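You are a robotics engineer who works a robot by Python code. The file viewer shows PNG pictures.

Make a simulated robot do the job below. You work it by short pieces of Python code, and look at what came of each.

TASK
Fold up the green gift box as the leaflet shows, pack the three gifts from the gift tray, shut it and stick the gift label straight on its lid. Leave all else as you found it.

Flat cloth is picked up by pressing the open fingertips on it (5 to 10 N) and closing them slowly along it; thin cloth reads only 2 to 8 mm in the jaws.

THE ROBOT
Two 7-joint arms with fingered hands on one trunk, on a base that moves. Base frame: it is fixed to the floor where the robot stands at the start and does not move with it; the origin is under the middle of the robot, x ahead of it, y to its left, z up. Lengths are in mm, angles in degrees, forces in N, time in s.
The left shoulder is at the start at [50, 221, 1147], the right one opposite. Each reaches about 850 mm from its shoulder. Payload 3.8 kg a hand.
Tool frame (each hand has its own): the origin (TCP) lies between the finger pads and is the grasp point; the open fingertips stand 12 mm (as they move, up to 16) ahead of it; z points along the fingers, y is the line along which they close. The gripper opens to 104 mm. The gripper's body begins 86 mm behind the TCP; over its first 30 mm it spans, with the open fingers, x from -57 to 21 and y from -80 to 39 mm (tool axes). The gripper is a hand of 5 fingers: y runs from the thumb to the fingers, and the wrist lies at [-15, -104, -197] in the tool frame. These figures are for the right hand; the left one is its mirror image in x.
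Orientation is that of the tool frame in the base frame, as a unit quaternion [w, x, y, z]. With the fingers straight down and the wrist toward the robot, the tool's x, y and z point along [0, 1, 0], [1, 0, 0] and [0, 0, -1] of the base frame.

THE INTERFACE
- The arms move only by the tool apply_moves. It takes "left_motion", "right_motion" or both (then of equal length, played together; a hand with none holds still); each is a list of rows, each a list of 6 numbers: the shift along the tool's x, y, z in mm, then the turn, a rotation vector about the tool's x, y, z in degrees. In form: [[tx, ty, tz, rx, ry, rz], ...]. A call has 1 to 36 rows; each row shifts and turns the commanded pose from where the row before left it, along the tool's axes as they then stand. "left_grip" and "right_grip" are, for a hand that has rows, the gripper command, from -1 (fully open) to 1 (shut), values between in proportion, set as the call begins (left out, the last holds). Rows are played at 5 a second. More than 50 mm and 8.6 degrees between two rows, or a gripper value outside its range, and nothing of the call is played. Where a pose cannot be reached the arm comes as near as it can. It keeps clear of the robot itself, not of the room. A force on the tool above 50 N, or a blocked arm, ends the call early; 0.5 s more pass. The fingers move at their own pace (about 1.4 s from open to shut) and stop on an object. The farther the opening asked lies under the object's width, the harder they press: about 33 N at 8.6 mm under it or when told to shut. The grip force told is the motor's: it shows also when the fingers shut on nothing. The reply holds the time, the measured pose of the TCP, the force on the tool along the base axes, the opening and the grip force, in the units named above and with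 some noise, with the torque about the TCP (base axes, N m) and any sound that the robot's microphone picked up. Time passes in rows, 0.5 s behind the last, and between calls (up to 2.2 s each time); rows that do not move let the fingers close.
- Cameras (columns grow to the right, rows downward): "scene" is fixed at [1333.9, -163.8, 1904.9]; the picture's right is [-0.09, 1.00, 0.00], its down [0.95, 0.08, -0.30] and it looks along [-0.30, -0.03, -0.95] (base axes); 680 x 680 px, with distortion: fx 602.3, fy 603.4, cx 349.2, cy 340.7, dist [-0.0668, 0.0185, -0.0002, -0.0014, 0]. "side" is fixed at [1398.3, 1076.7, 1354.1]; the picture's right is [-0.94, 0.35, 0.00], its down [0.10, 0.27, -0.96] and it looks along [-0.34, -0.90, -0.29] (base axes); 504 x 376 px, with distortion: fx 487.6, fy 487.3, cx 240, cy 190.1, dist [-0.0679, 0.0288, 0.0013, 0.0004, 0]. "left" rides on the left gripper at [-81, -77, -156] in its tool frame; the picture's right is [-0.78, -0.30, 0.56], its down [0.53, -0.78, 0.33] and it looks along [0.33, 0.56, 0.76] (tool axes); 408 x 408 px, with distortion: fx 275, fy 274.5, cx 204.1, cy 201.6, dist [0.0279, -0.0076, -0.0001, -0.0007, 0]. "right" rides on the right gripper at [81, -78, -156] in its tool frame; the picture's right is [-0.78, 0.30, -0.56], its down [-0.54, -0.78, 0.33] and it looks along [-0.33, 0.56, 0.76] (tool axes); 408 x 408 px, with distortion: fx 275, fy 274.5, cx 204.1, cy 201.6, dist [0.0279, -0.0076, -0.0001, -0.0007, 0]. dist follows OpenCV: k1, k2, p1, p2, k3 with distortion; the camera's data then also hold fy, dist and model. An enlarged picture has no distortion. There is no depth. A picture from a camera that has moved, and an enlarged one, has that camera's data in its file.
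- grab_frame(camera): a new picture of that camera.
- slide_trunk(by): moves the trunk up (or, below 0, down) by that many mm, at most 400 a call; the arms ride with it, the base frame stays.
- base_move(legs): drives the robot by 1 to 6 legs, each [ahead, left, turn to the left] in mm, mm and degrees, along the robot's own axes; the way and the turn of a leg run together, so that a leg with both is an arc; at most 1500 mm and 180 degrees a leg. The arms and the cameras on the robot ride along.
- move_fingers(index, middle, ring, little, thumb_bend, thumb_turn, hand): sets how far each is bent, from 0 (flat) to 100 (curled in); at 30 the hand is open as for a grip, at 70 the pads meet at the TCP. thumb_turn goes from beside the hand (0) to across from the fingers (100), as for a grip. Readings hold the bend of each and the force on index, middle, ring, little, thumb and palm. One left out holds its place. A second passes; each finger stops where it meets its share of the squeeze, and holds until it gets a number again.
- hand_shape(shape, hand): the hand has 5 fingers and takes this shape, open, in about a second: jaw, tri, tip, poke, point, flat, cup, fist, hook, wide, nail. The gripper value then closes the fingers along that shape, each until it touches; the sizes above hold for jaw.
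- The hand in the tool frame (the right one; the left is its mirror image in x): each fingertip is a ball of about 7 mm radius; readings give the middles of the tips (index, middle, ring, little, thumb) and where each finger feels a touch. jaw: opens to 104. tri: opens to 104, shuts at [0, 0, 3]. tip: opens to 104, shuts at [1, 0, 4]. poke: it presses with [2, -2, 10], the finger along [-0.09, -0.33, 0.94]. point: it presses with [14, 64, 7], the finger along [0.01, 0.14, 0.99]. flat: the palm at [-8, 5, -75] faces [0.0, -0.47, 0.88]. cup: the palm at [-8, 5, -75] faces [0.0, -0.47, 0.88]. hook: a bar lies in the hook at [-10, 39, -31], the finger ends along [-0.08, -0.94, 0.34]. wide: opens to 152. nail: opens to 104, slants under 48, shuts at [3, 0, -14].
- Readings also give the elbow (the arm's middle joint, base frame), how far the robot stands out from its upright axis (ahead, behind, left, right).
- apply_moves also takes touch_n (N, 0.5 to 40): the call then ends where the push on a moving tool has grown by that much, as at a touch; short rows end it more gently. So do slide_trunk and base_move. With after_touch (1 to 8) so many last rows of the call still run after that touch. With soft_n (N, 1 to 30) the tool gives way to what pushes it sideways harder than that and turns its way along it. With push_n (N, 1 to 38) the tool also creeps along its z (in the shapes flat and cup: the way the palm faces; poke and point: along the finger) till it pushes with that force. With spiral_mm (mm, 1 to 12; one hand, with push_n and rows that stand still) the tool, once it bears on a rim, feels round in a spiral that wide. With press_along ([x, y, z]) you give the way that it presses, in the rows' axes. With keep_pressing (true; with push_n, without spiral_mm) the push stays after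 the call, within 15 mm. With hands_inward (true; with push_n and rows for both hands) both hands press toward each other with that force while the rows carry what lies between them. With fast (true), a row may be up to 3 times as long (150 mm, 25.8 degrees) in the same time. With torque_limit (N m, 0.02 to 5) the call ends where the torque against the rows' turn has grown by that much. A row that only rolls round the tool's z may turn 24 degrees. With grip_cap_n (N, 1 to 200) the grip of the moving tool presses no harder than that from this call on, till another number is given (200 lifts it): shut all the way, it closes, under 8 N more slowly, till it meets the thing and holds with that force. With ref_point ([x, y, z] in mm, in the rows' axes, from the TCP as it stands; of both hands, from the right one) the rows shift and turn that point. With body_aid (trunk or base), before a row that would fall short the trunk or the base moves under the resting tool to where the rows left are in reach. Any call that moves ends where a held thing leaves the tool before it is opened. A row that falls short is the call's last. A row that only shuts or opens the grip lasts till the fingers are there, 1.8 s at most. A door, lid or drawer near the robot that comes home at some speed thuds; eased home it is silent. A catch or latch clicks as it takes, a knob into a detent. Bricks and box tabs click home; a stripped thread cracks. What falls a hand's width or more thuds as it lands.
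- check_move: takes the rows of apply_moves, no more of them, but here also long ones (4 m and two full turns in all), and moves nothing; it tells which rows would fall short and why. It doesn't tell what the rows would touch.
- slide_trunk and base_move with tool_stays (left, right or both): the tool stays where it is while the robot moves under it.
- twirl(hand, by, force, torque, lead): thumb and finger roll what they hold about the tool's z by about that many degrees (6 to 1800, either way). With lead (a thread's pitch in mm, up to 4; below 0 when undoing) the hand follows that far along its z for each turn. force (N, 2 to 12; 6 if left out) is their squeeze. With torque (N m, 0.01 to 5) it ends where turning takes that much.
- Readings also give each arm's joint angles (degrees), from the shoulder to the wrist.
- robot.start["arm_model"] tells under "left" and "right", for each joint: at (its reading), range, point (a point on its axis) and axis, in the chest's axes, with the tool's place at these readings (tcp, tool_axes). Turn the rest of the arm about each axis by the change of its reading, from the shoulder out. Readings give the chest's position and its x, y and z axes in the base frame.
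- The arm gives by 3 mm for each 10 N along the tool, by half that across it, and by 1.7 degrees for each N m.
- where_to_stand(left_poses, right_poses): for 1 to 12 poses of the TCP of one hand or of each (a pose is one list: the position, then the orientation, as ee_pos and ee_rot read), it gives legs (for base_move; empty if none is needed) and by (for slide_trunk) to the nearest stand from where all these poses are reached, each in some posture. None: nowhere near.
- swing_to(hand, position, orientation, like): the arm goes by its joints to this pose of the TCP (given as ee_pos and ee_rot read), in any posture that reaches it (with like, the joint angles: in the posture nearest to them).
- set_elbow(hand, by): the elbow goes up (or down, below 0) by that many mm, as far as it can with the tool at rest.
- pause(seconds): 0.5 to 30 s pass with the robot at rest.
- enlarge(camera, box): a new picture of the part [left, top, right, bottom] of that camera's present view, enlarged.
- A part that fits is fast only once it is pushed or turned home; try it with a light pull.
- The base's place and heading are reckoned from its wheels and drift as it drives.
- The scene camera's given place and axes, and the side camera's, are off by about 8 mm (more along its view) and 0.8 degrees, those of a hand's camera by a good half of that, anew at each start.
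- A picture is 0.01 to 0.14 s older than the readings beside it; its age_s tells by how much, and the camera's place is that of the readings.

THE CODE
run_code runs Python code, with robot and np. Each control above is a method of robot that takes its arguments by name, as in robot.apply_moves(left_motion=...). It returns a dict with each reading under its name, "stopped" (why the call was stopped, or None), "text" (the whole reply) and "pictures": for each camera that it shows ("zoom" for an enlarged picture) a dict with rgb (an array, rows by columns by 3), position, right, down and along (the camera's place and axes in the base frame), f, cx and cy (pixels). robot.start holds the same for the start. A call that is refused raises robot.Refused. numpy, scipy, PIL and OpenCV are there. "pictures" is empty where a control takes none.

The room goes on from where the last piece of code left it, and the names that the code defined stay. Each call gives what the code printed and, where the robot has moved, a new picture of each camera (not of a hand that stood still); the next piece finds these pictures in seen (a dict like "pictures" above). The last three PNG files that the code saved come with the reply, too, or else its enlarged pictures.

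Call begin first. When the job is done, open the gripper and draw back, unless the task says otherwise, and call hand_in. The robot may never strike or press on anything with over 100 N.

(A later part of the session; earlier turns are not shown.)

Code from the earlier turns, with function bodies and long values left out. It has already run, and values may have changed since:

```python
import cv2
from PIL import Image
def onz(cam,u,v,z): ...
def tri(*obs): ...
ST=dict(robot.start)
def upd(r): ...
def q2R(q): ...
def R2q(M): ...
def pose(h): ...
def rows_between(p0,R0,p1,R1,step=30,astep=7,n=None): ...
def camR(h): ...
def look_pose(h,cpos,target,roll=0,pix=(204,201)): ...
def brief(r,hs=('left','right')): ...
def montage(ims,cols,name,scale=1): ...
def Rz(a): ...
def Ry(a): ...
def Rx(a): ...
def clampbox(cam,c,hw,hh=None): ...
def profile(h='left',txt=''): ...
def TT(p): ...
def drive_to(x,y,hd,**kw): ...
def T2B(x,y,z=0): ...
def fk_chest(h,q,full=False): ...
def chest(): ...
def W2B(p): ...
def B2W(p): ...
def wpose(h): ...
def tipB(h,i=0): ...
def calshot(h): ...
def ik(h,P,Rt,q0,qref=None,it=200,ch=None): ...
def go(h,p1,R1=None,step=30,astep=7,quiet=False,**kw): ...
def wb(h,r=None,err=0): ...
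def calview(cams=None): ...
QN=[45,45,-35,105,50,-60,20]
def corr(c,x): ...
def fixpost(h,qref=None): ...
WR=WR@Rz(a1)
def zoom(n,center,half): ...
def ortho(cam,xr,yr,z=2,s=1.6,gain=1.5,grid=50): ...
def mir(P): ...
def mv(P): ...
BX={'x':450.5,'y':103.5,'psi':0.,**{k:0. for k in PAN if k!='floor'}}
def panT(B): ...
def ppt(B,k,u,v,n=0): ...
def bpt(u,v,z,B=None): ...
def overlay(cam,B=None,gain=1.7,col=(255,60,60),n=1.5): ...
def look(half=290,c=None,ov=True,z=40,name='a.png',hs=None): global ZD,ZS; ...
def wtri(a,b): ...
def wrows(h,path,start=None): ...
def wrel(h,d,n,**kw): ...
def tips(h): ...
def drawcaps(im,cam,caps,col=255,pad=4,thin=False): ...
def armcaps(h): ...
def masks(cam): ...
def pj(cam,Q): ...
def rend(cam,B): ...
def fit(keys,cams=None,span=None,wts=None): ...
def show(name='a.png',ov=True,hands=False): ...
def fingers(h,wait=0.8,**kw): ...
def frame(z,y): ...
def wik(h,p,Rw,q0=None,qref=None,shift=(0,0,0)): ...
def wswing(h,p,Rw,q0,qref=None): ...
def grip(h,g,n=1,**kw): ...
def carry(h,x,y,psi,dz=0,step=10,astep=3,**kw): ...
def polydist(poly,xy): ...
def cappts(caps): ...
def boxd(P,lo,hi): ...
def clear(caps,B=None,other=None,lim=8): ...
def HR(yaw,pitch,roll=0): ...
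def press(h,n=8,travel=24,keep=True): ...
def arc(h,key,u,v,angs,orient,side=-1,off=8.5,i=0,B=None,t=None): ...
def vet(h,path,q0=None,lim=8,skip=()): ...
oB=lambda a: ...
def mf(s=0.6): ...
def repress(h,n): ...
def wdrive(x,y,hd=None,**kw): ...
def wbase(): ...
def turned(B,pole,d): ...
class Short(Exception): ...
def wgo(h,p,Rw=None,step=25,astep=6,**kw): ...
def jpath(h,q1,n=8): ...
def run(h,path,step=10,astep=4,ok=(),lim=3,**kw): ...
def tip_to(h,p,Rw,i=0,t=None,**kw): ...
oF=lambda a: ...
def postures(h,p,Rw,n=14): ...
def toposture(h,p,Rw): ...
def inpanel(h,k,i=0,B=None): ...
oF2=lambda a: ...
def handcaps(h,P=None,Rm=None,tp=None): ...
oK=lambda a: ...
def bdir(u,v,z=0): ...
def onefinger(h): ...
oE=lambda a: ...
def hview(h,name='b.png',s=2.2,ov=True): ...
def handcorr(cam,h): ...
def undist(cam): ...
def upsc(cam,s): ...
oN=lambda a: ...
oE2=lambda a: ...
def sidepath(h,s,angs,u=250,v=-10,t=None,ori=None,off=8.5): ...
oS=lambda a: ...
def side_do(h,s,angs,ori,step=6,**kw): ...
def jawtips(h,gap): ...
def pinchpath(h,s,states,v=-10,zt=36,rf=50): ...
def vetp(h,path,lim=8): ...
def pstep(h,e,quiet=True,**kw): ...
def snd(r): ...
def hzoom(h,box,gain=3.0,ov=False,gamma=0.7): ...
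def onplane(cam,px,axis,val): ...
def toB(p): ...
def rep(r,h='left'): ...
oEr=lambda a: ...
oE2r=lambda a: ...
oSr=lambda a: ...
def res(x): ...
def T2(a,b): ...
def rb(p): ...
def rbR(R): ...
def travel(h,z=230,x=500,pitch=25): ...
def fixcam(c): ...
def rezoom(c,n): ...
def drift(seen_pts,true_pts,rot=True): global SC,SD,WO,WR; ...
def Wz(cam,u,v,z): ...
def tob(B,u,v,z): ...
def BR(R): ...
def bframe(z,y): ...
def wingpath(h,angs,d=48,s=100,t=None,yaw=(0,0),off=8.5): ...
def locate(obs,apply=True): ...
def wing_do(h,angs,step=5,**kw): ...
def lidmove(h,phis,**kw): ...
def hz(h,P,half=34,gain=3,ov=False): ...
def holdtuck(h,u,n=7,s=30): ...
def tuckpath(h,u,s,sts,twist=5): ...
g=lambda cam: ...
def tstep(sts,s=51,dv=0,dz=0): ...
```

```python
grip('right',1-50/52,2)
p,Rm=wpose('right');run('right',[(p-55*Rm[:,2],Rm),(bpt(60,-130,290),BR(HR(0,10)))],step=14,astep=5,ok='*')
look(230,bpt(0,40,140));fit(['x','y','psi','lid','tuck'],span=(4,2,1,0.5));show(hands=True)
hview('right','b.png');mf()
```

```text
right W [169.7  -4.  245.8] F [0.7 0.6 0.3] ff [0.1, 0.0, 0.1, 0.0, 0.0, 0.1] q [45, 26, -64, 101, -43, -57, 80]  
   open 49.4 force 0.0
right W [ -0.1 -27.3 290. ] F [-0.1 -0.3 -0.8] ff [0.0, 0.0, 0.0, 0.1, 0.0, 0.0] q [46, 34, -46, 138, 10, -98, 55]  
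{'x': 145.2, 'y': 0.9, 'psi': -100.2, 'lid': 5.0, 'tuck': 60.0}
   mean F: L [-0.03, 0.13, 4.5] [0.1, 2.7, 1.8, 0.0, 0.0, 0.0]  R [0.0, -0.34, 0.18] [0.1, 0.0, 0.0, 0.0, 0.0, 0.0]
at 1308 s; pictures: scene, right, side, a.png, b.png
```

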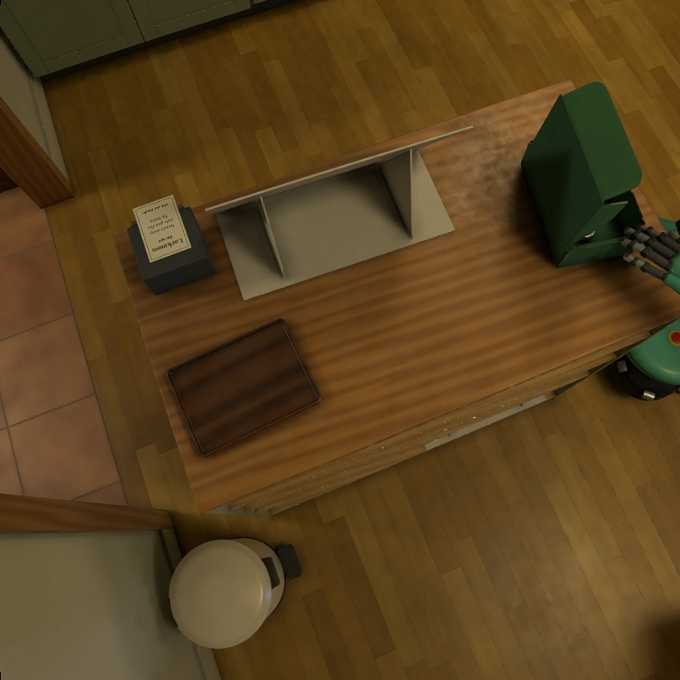

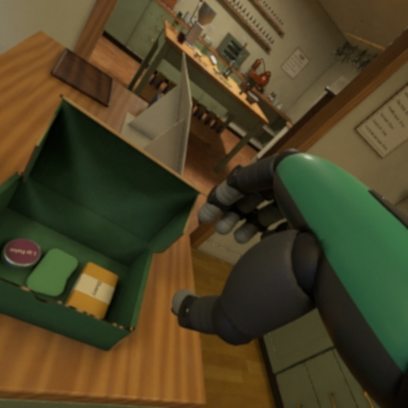

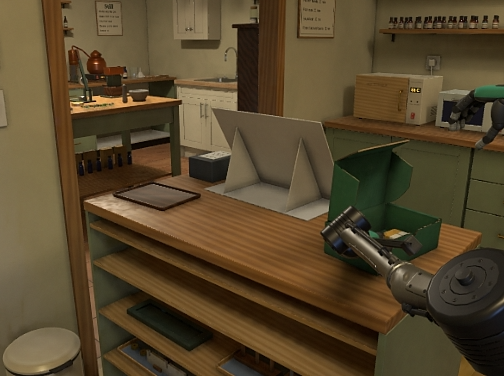

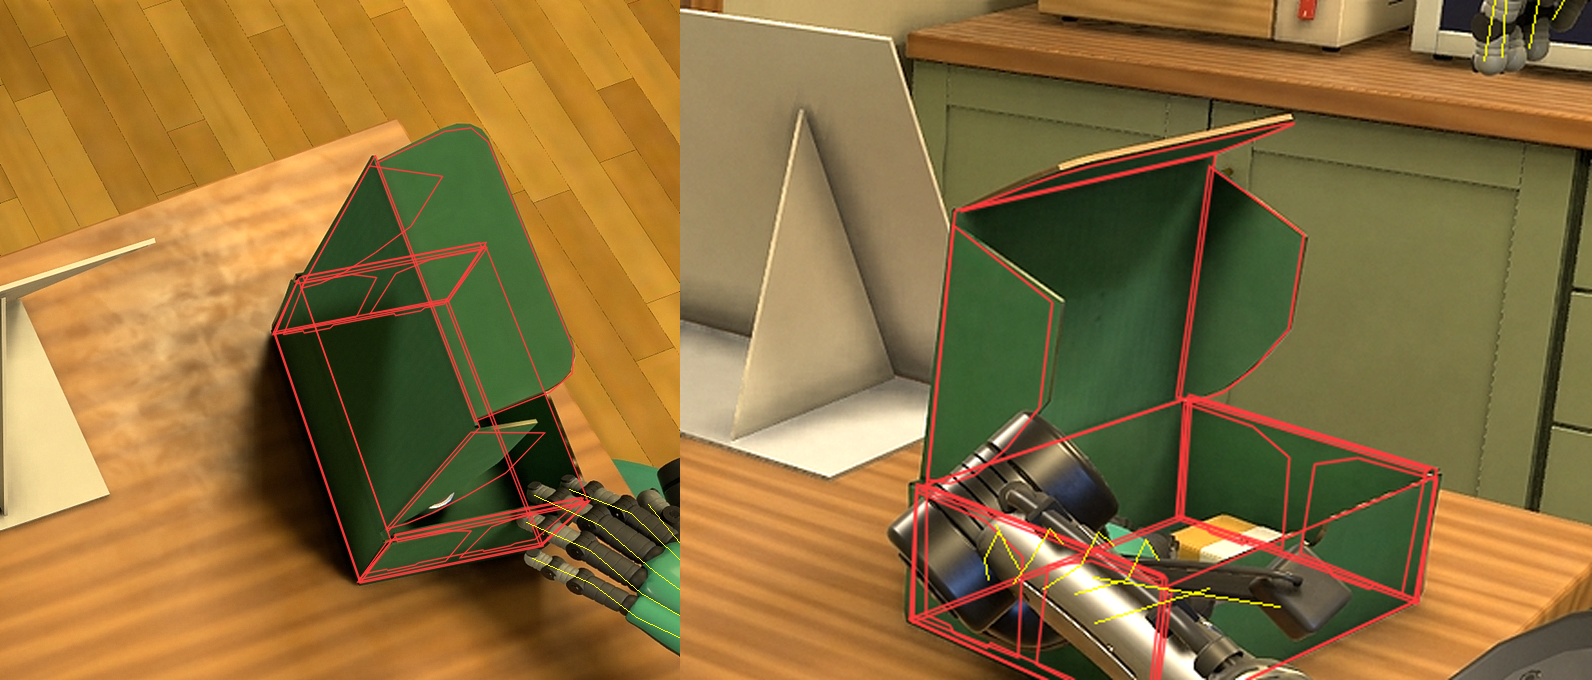

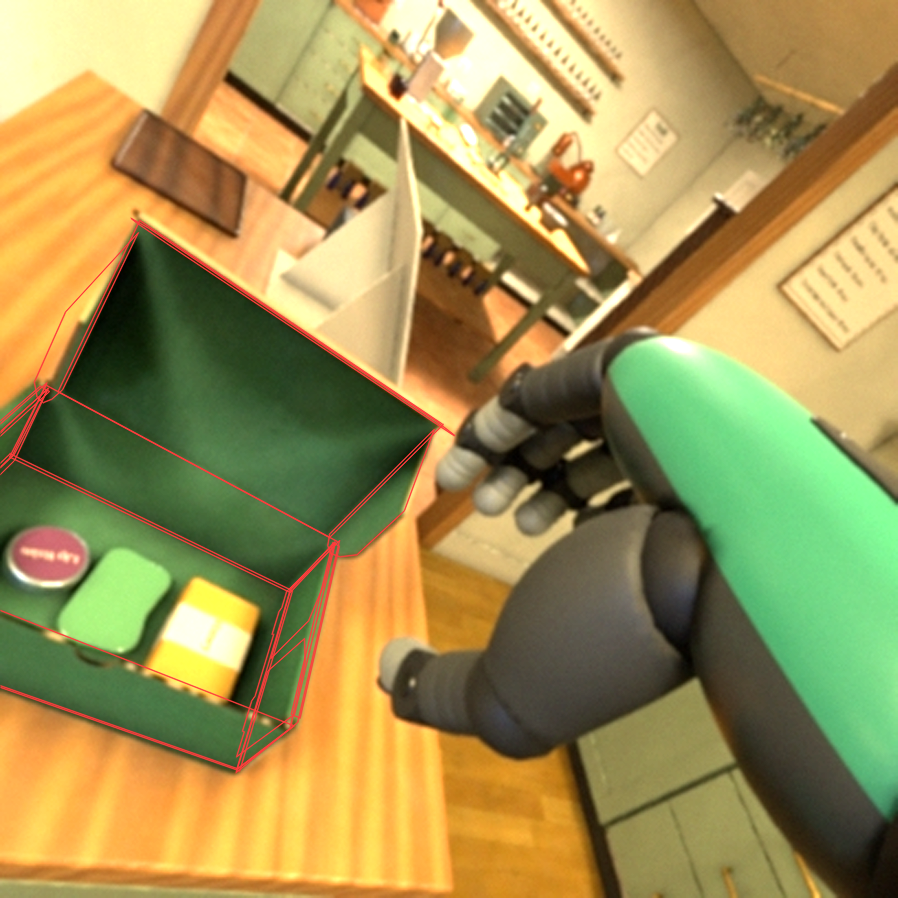

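```python
wrel('left',[0,0,14],4)
tp=np.array(ST['left_fingertips']);print(tp)
best=None
for yaw in np.arange(-75,-45,1.):
    for roll in np.arange(-12,12,1.):
        Rw=BR(HR(yaw,25,roll));d=Rz(-BX['psi'])@Rw@(tp[0]-tp[1]);c=abs(d[0])+abs(d[2])
        if best is None or c<best[0]: best=(c,yaw,roll,d)
print(best)
RLH=BR(HR(best[1],25,best[2]));pw=bpt(-111.5,-32,85)-RLH@tp[1]
run('left',[(pw+[0,0,8],RLH)],step=8,astep=3,ok=[('f','tl'),('f','sl'),('f','il')])
r=wrel('left',[0,0,-20],14,touch_n=2.0);rep(r,'left');mf()
cam=zoom('scene',bpt(-111,-40,78),50);im=overlay(cam,gain=2);drawcaps(im,cam,handcaps('left'),(255,255,0),thin=True)
Image.fromarray(np.hstack([im,np.clip(cam['rgb']*2.0,0,255).astype(np.uint8)])).save('a.png')
```

```text
left W [ 87.7 195.7  37.7] F [-0.2 -0.1 -0.1] ff [0.0, 0.0, 0.0, 0.0, 0.0, 0.0] q [22, 50, -35, 97, 90, -44, -50]  
[[-12.4  96.1 -23.8]
 [  9.9 106.  -18.9]
 [ 33.3  98.1 -24.1]
 [ 54.8  78.  -37.7]
 [-40.1  55.9 -47.3]]
(np.float64(0.01146601953074027), np.float64(-61.0), np.float64(9.0), array([  0. , -24.9,  -0. ]))
left W [102.9 214.6  55. ] F [ 1.   0.7 -0.2] ff [0.0, 0.1, 0.0, 0.0, 0.1, 0.0] q [27, 53, -37, 100, 79, -48, -43]  
left W [102.4 214.1  43.3] F [-0.6 -0.2  0.2] ff [0.5, 1.0, 0.1, 0.0, 0.1, 0.0] q [26, 52, -38, 99, 79, -47, -45] STOP stopped in row 11 (left hand): the force on the tool changed by as much as was asked; the commanded pose now lies on the row's line, as far along as the tool got 
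open 0.0 [0.5, 1.0, 0.1, 0.0, 0.1, 0.0] F [ 0.3 -0.5  0.2] tips [[-112.0, -57.0, 82.0], [-112.0, -31.0, 82.0], [-139.0, -103.0, 93.0]]
   mean F: L [0.33, 0.31, 1.45] [0.5, 1.2, 0.0, 0.1, 0.0, 0.0]  R [-0.01, -0.02, 0.14] [0.0, 0.0, 0.1, 0.1, 0.0, 0.0]
at 1315 s; pictures: scene, left, side, a.png
```

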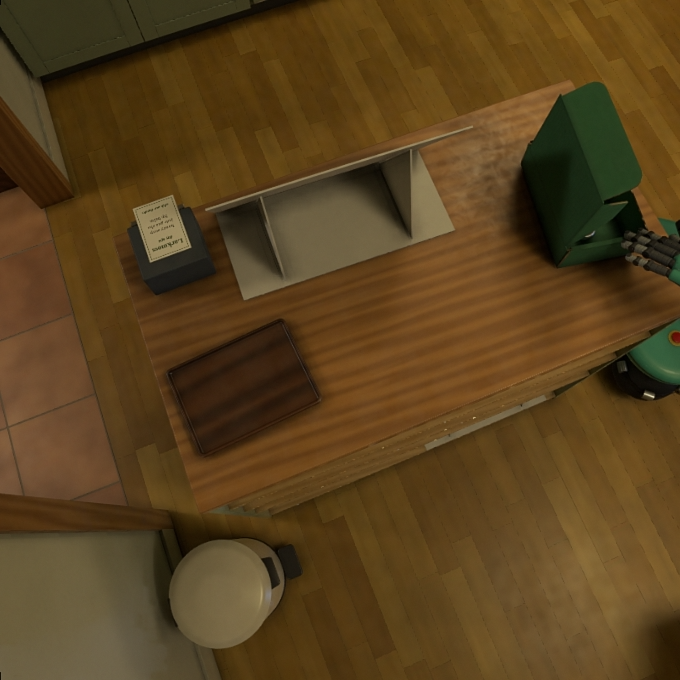

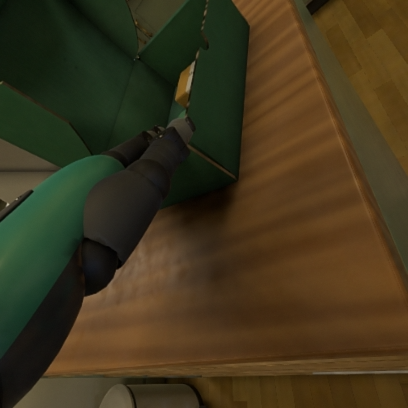

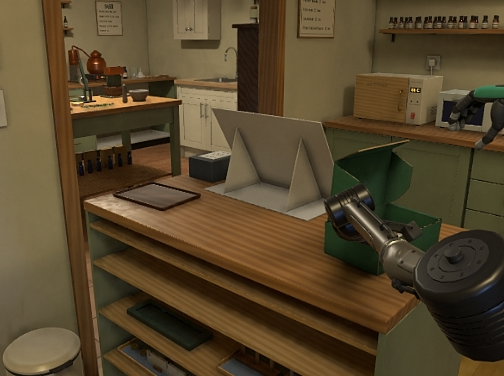

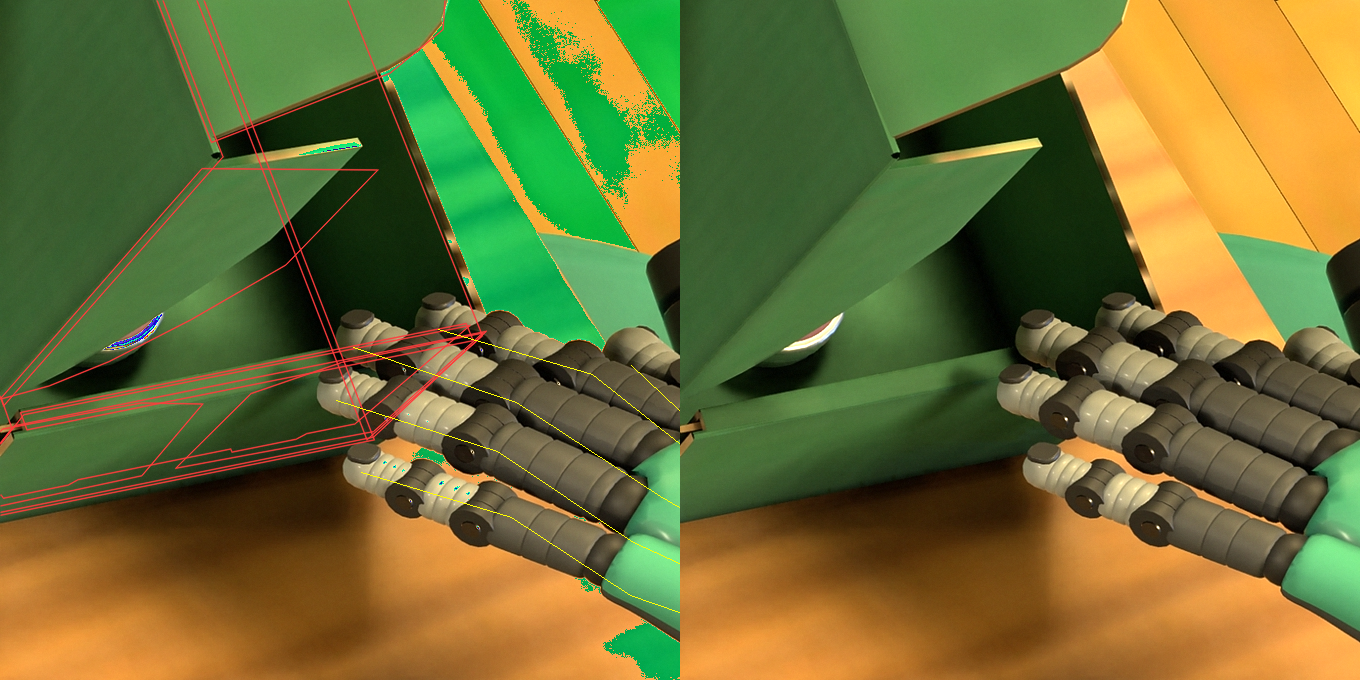

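```python
r=repress('left',8);r=repress('left',14);mf();print(np.round([toB(t) for t in tips('left')],1))
BX['wl']=98
def corner(lid,th,u=-15,a=38,s=42,ef=0,et=0):
    "right hand round the lid's front corner: fingers on the lid, thumb on the tuck"
    Bb=dict(BX,lid=lid,tuck=th)
    Pf=ppt(Bb,'lid',u,293-a,-8.0-ef);Pt=ppt(Bb,'tuck',u,293+s,-8.0-et)
    y=Pf-Pt;gap=np.linalg.norm(y)-14;y/=np.linalg.norm(y)
    x=bdir(-1,0);z=np.cross(x,y);Rw=np.c_[x,y,z]
    return ((Pf+Pt)/2-3.0*z,Rw,Bb,gap)
for lid,th in((6,60),(20,60),(35,60),(45,62),(50,80),(55,95),(60,102),(65,102),(70,102)):
    p,Rw,Bb,gap=corner(lid,th);tpp=np.array([[6,gap/2+7,3],[-11,gap/2+7,4],[-28,gap/2+8,0],[-43,gap/2+6,-16],[0,-gap/2-8,2.]])
    q,e,a,pts=wik('right',p,Rw,QN,QN)
    caps=handcaps('right',p,Rw,tpp)+[(pts[5],pts[3],38,'fore')]
    print(lid,th,round(gap),np.round(toB(p)),np.round(q).astype(int).tolist(),round(e,1),{'%s-%s'%k:v for k,v in clear(caps,Bb,handcaps('left')+armcaps('left'),12).items()})
```

```text
left W [102.9 213.8  38.4] F [-1.4  1.6  2.7] ff [0.0, 4.0, 0.1, 0.0, 0.0, 0.0] q [25, 52, -38, 98, 80, -46, -46]  
left W [101.4 212.6  38. ] F [-1.   0.4 12.7] ff [3.4, 9.5, 0.1, 0.1, 0.1, 0.0] q [24, 51, -37, 98, 82, -44, -49]  
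   mean F: L [-1.1, 1.11, 13.39] [5.5, 8.1, 0.0, 0.0, 0.0, 0.1]  R [-0.1, 0.05, 0.19] [0.1, 0.0, 0.1, 0.0, 0.0, 0.1]
[[-113.1  -58.7   82.5]
 [-112.6  -33.    82.5]
 [-130.7  -17.3   87.2]
 [-159.7   -9.1   99.2]
 [-140.2 -104.6   89.9]]
6 60 63 [-15.  58. 215.] [84, -7, -49, 22, 47, -109, 22] 120.5 {'f1d-lid': -2, 'f2d-lid': 2, 'f0d-lid': -1, 'thd-tuck': -1}
20 60 63 [-15.  24. 207.] [83, -9, -45, 24, 43, -100, 23] 44.2 {'f1d-lid': -2, 'f2d-lid': 2, 'f0d-lid': -1, 'thd-tuck': -1}
35 60 63 [-15.  -8. 188.] [74, 0, -51, 50, 44, -96, 34] 0.1 {'f1d-lid': -2, 'f2d-lid': 2, 'f0d-lid': -1, 'thd-tuck': -1}
45 62 63 [-15. -27. 171.] [64, 9, -53, 74, 37, -93, 43] 0.0 {'f1d-lid': -2, 'f2d-lid': 2, 'f0d-lid': -1, 'thd-tuck': -1}
50 80 58 [-15. -33. 155.] [54, 15, -54, 91, 23, -87, 49] 0.0 {'f1d-lid': -2, 'f2d-lid': 2, 'f0d-lid': -1, 'thd-tuck': -1}
55 95 52 [-15. -36. 141.] [45, 18, -54, 100, 6, -79, 53] 0.0 {'f1d-lid': -2, 'f2d-lid': 2, 'f3d-lid': 10, 'f0d-lid': -1, 'thd-tuck': -1}
60 102 49 [-15. -40. 130.] [37, 19, -54, 104, -7, -73, 55] 0.0 {'f1d-lid': -2, 'f2d-lid': 2, 'f3d-lid': 9, 'f0d-lid': -1, 'thd-tuck': -1}
65 102 49 [-15. -44. 119.] [32, 19, -54, 105, -15, -68, 58] 0.0 {'f1d-lid': -2, 'f2d-lid': 2, 'f3d-lid': 9, 'f0d-lid': -1, 'thd-tuck': -1}
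70 102 49 [-15. -47. 108.] [28, 20, -54, 105, -24, -64, 62] 0.1 {'thd-front': 6, 'f1d-lid': -2, 'f2d-lid': 2, 'f3d-lid': 9, 'f0d-lid': -1, 'thd-tuck': -1}
at 1318 s; pictures: scene, left, side
```

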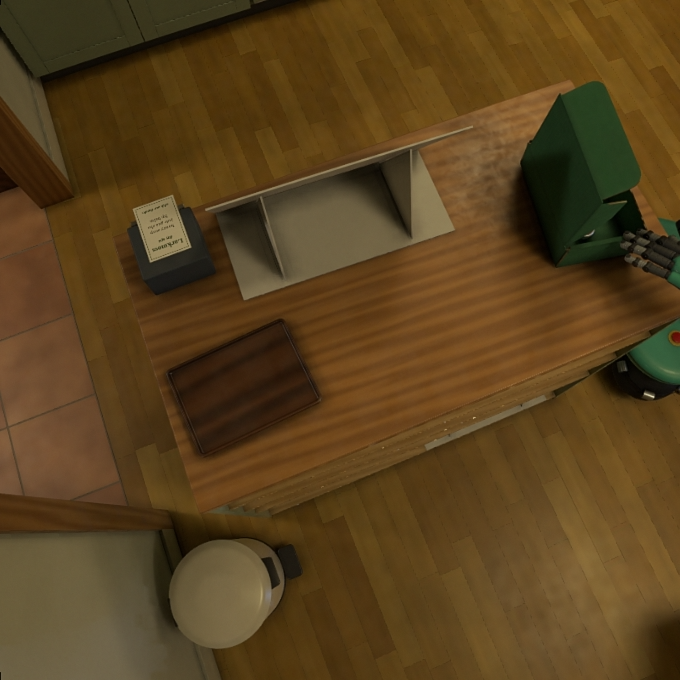

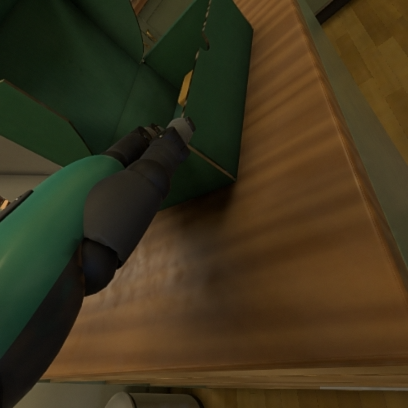

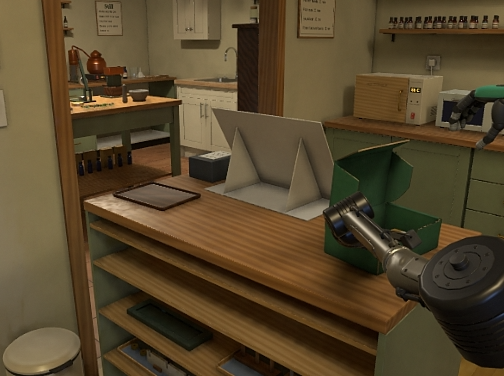

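```python
grip('right',-1,2);TO=np.array(ST['right_fingertips']);print(TO)
def hookpose(lid,a,pitch,u=-15,ef=0):
    Bb=dict(BX,lid=lid);Rw=BR(HR(0,pitch))
    return (ppt(Bb,'lid',u,293-a,-7.5-ef)-Rw@((TO[0]+TO[1])/2),Rw,Bb)
P=[hookpose(5,-45,25,ef=14),hookpose(5,16,25,ef=14),hookpose(5,16,25),hookpose(15,20,28),hookpose(25,25,32),hookpose(35,30,36),hookpose(45,35,40),hookpose(50,38,42)]
vet('right',P,lim=10)
run('right',[(P[0][0]+bdir(0,-60,15),P[0][1]),P[0][:2],P[1][:2]],step=14,astep=5)
look(230,bpt(0,40,140));show(hands=True)
```

```text
right W [ -1.2 -27.9 288.6] F [0.1 0.  0.2] ff [0.0, 0.1, 0.0, 0.0, 0.0, 0.0] q [46, 34, -46, 137, 10, -98, 55]  
   open 103.1 force 0.1
[[  5.   58.5   3.5]
 [-11.5  58.9   3.4]
 [-28.5  60.   -0.3]
 [-42.7  57.1 -18.3]
 [ -0.5 -60.1   1.5]]
0 [178.1  13.5 259.2] [66, 11, -52, 83, 22, -84, 45]  {}
1 [181.2  12.9 198.3] [60, 11, -53, 82, 18, -78, 47]  {'f3d-lid': 9, 'f0d-lid': 8, 'f3d-tuck': 9, 'f0d-tuck': 8}
2 [167.5  15.4 197.6] [58, 12, -53, 86, 17, -80, 48]  {'f1d-lid': -1, 'f2d-lid': -3, 'f3d-lid': -3, 'f0d-lid': -5, 'f1d-tuck': -1, 'f2d-tuck': -3, 'f3d-tuck': -3, 'f0d-tuck': -5}
3 [146.   19.3 194.9] [57, 13, -53, 89, 20, -84, 48]  {'f1d-lid': -1, 'f2d-lid': 0, 'f3d-lid': -1, 'f0d-lid': -2, 'f1d-tuck': 3, 'f2d-tuck': 1, 'f3d-tuck': -1, 'f0d-tuck': -1}
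4 [127.   22.7 188.9] [57, 14, -53, 91, 23, -88, 49]  {'f1d-lid': -1, 'f2d-lid': 1, 'f3d-lid': 5, 'f0d-lid': -2, 'f1d-tuck': 9, 'f2d-tuck': 7, 'f3d-tuck': 5, 'f0d-tuck': 5}
5 [111.1  25.5 180.2] [57, 14, -54, 91, 26, -91, 49]  {'f1d-lid': -1, 'f2d-lid': 2, 'f3d-lid': 9, 'f0d-lid': -2}
6 [ 98.6  27.8 169.3] [57, 14, -54, 91, 29, -93, 49]  {'f1d-lid': -1, 'f2d-lid': 2, 'f0d-lid': -2}
7 [ 94.   28.6 162.9] [57, 14, -54, 90, 30, -93, 49]  {'f1d-lid': -1, 'f2d-lid': 2, 'f0d-lid': -2}
right W [181.9  12.2 198.6] F [-0.  -0.9  0.1] ff [0.0, 0.0, 0.1, 0.1, 0.0, 0.0] q [58, 10, -50, 82, 16, -79, 44]
at 1325 s; pictures: scene, right, left, side, a.png
```

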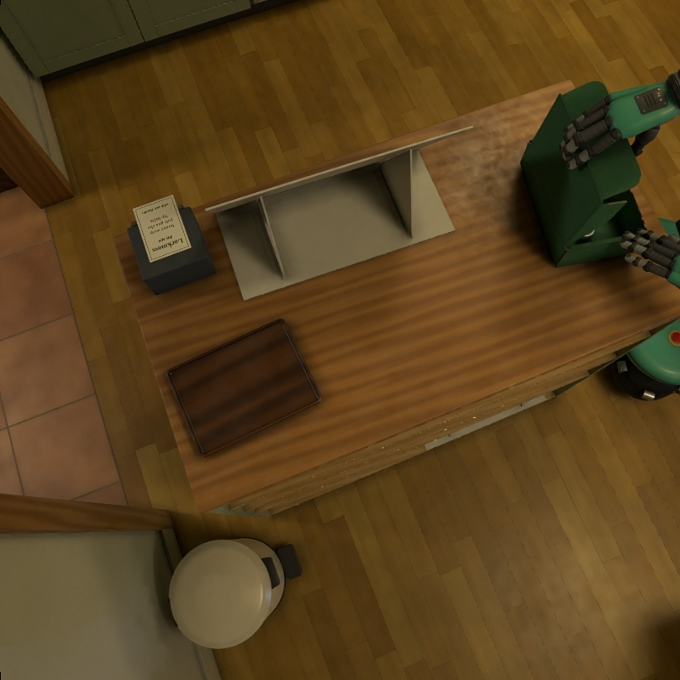

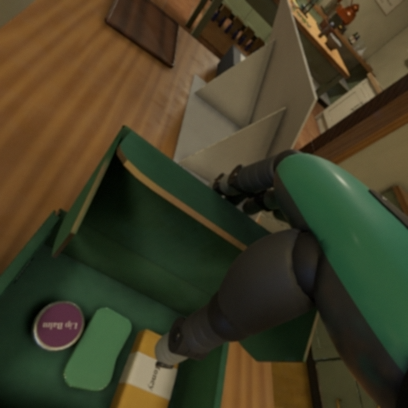

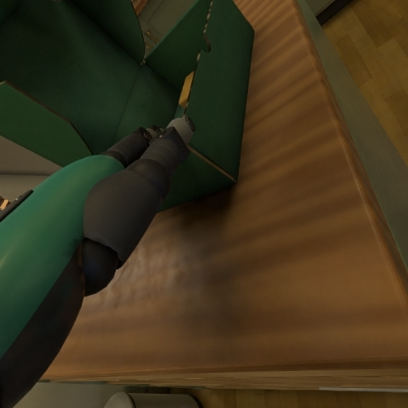

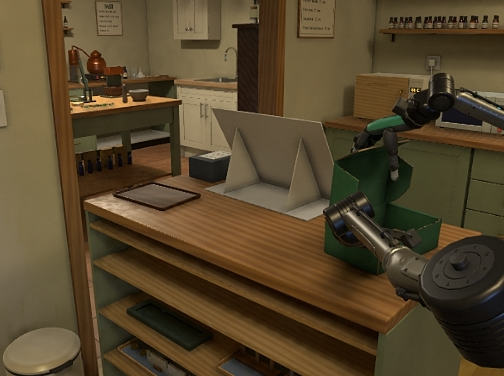

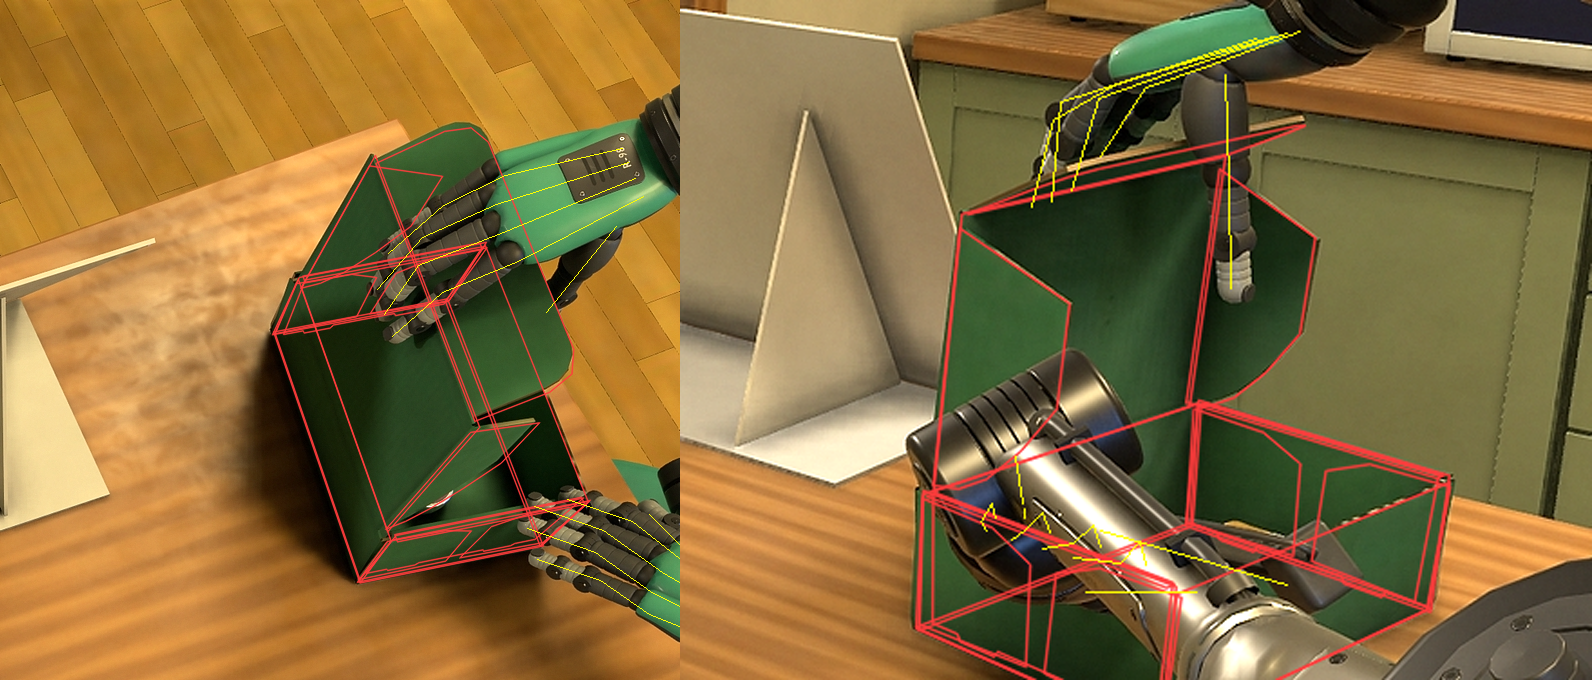

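```python
def lstep(sts):
    for st in sts:
        p,Rw,Bb=hookpose(*st)
        r=run('right',[(p,Rw)],step=4,astep=2.5,ok='*',quiet=True);BX.update(Bb)
        print(st,'L',np.round(Rz(-BX['psi'])@WR.T@np.array(r['left_ft_force']),1),end=' ');rep(r,'right')
        if np.linalg.norm(r['right_ft_force'])>7: print('too much');break
lstep([(6,16,25),(14,20,28),(22,24,31),(28,27,33)])
mf()
look(230,bpt(0,40,140));fit(['lid','tuck'],span=(2,1,0.5));show(hands=True);hview('right','b.png')
```

```text
(6, 16, 25) L [-0.1  0.6 13.3] open 102.7 [0.7, 0.0, 0.0, 0.0, 0.1, 0.0] F [0.2 1.1 1.2] tips [[-26.0, 73.0, 203.0], [-8.0, 75.0, 204.0], [-19.0, -42.0, 186.0]]
(14, 20, 28) L [ 0.4 -0.4 14. ] open 104.1 [0.9, 0.0, 0.1, 0.0, 0.1, 0.0] F [-0.1  1.1  0.1] tips [[-24.0, 60.0, 202.0], [-7.0, 58.0, 200.0], [-19.0, -59.0, 188.0]]
(22, 24, 31) L [ 0.9 -1.4 13.4] open 101.5 [1.0, 0.1, 0.0, 0.0, 0.0, 0.0] F [ 0.3  0.8 -0.5] tips [[-23.0, 43.0, 192.0], [-6.0, 44.0, 192.0], [-18.0, -74.0, 185.0]]
(28, 27, 33) L [-0.7 -0.3 14.4] open 101.3 [1.7, 0.0, 0.0, 0.0, 0.0, 0.0] F [-0.4  1.   0.8] tips [[-23.0, 27.0, 181.0], [-7.0, 33.0, 183.0], [-18.0, -86.0, 181.0]]
   mean F: L [-0.34, 0.4, 13.98] [9.8, 4.4, 0.0, 0.0, 0.0, 0.1]  R [1.64, -0.65, 1.25] [1.7, 0.0, 0.0, 0.1, 0.0, 0.1]
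{'lid': 30.5, 'tuck': 52.0}
at 1332 s; pictures: scene, right, left, side, a.png, b.png
```

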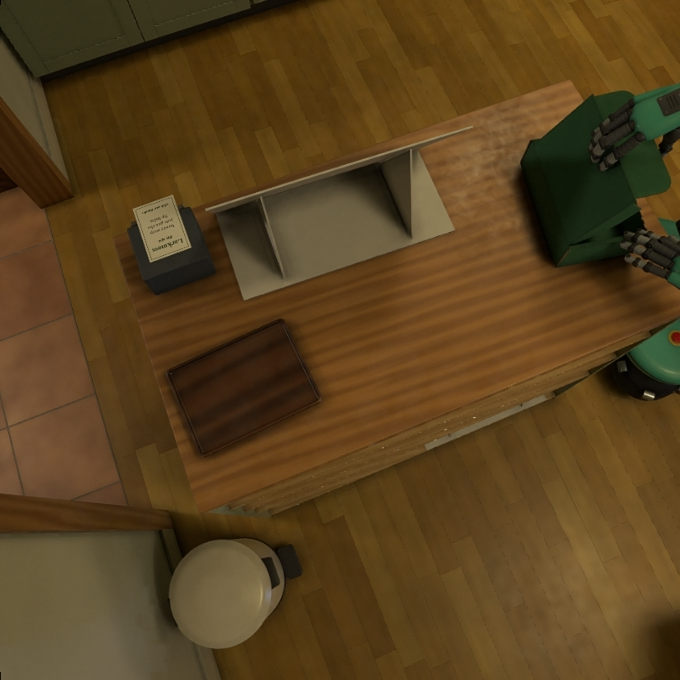

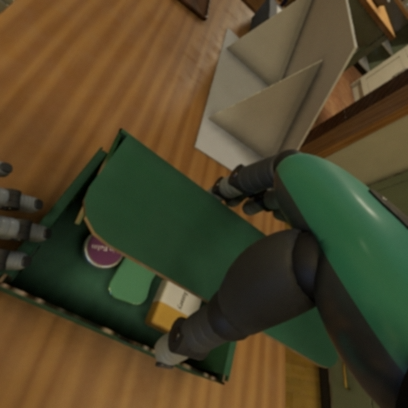

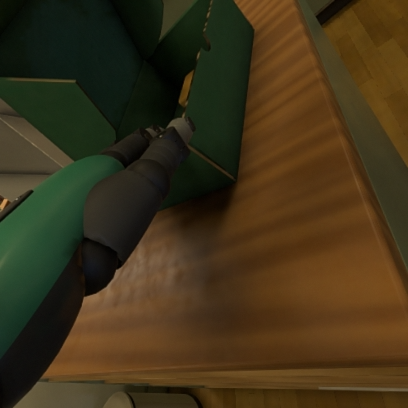

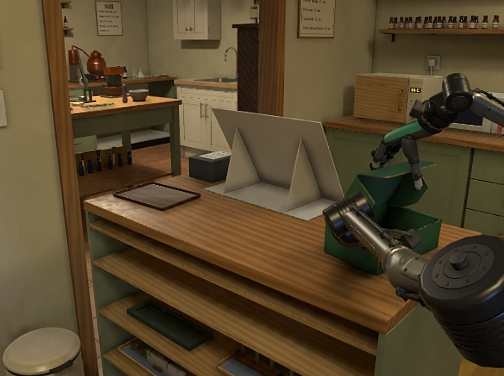

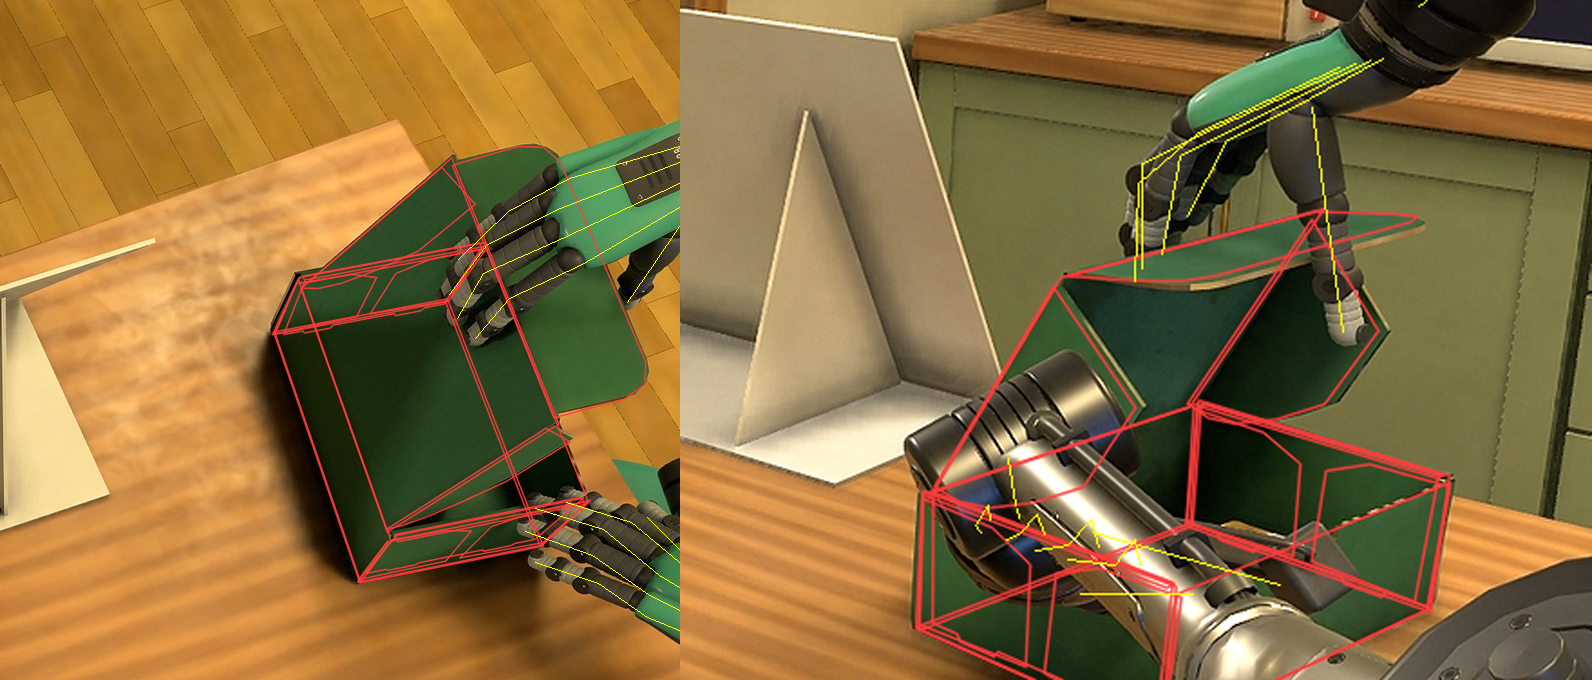

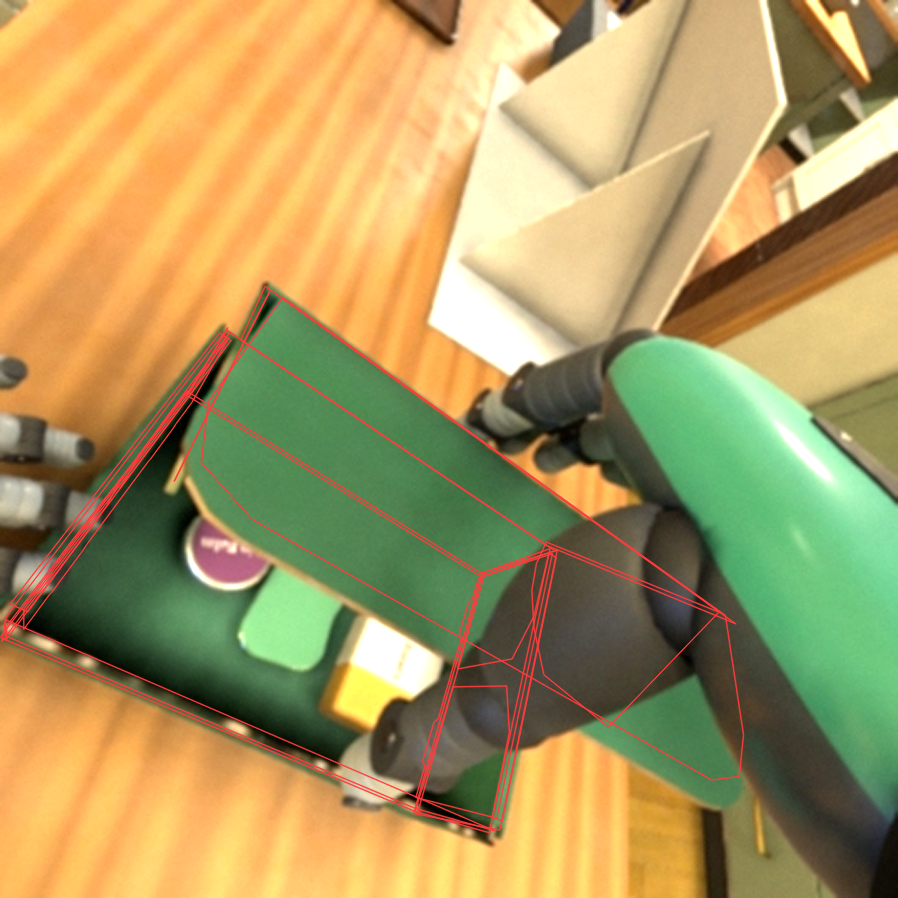

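```python
BX['tuck']=58
lstep([(35,30,36),(42,34,39),(48,38,42)])
mf()
look(200,bpt(0,0,110));fit(['lid'],span=(2,1,0.5));show(hands=True)
c=zoom('side',bpt(108,0,90),70);d=zoom('scene',bpt(108,0,90),70)
g=lambda cam:cv2.resize(np.clip(255*(cam['rgb']/255.*2.2)**0.7,0,255).astype(np.uint8),(620,620))
Image.fromarray(np.hstack([g(c),g(d)])).save('b.png')
```

```text
(35, 30, 36) L [-0.8 -1.8 13.5] open 101.0 [2.0, 0.0, 0.0, 0.0, 0.1, 0.0] F [ 0.4  2.  -0.1] tips [[-23.0, 12.0, 173.0], [-6.0, 21.0, 174.0], [-18.0, -98.0, 177.0]]
(42, 34, 39) L [ 0.3 -0.2 12.4] open 100.9 [1.6, 0.0, 0.0, 0.0, 0.0, 0.0] F [0.8 2.  0.5] tips [[-25.0, 3.0, 166.0], [-8.0, 12.0, 167.0], [-20.0, -107.0, 177.0]]
(48, 38, 42) L [-0.8 -0.4 12.6] open 100.9 [2.0, 0.0, 0.0, 0.0, 0.1, 0.0] F [1.  0.5 2.6] tips [[-25.0, -6.0, 155.0], [-7.0, 4.0, 155.0], [-18.0, -114.0, 171.0]]
   mean F: L [-0.08, -0.0, 14.2] [8.7, 5.2, 0.0, 0.0, 0.0, 0.0]  R [0.98, 0.71, 1.88] [2.0, 0.0, 0.0, 0.0, 0.0, 0.1]
{'lid': 49.0}
at 1336 s; pictures: scene, right, left, side, a.png, b.png
```

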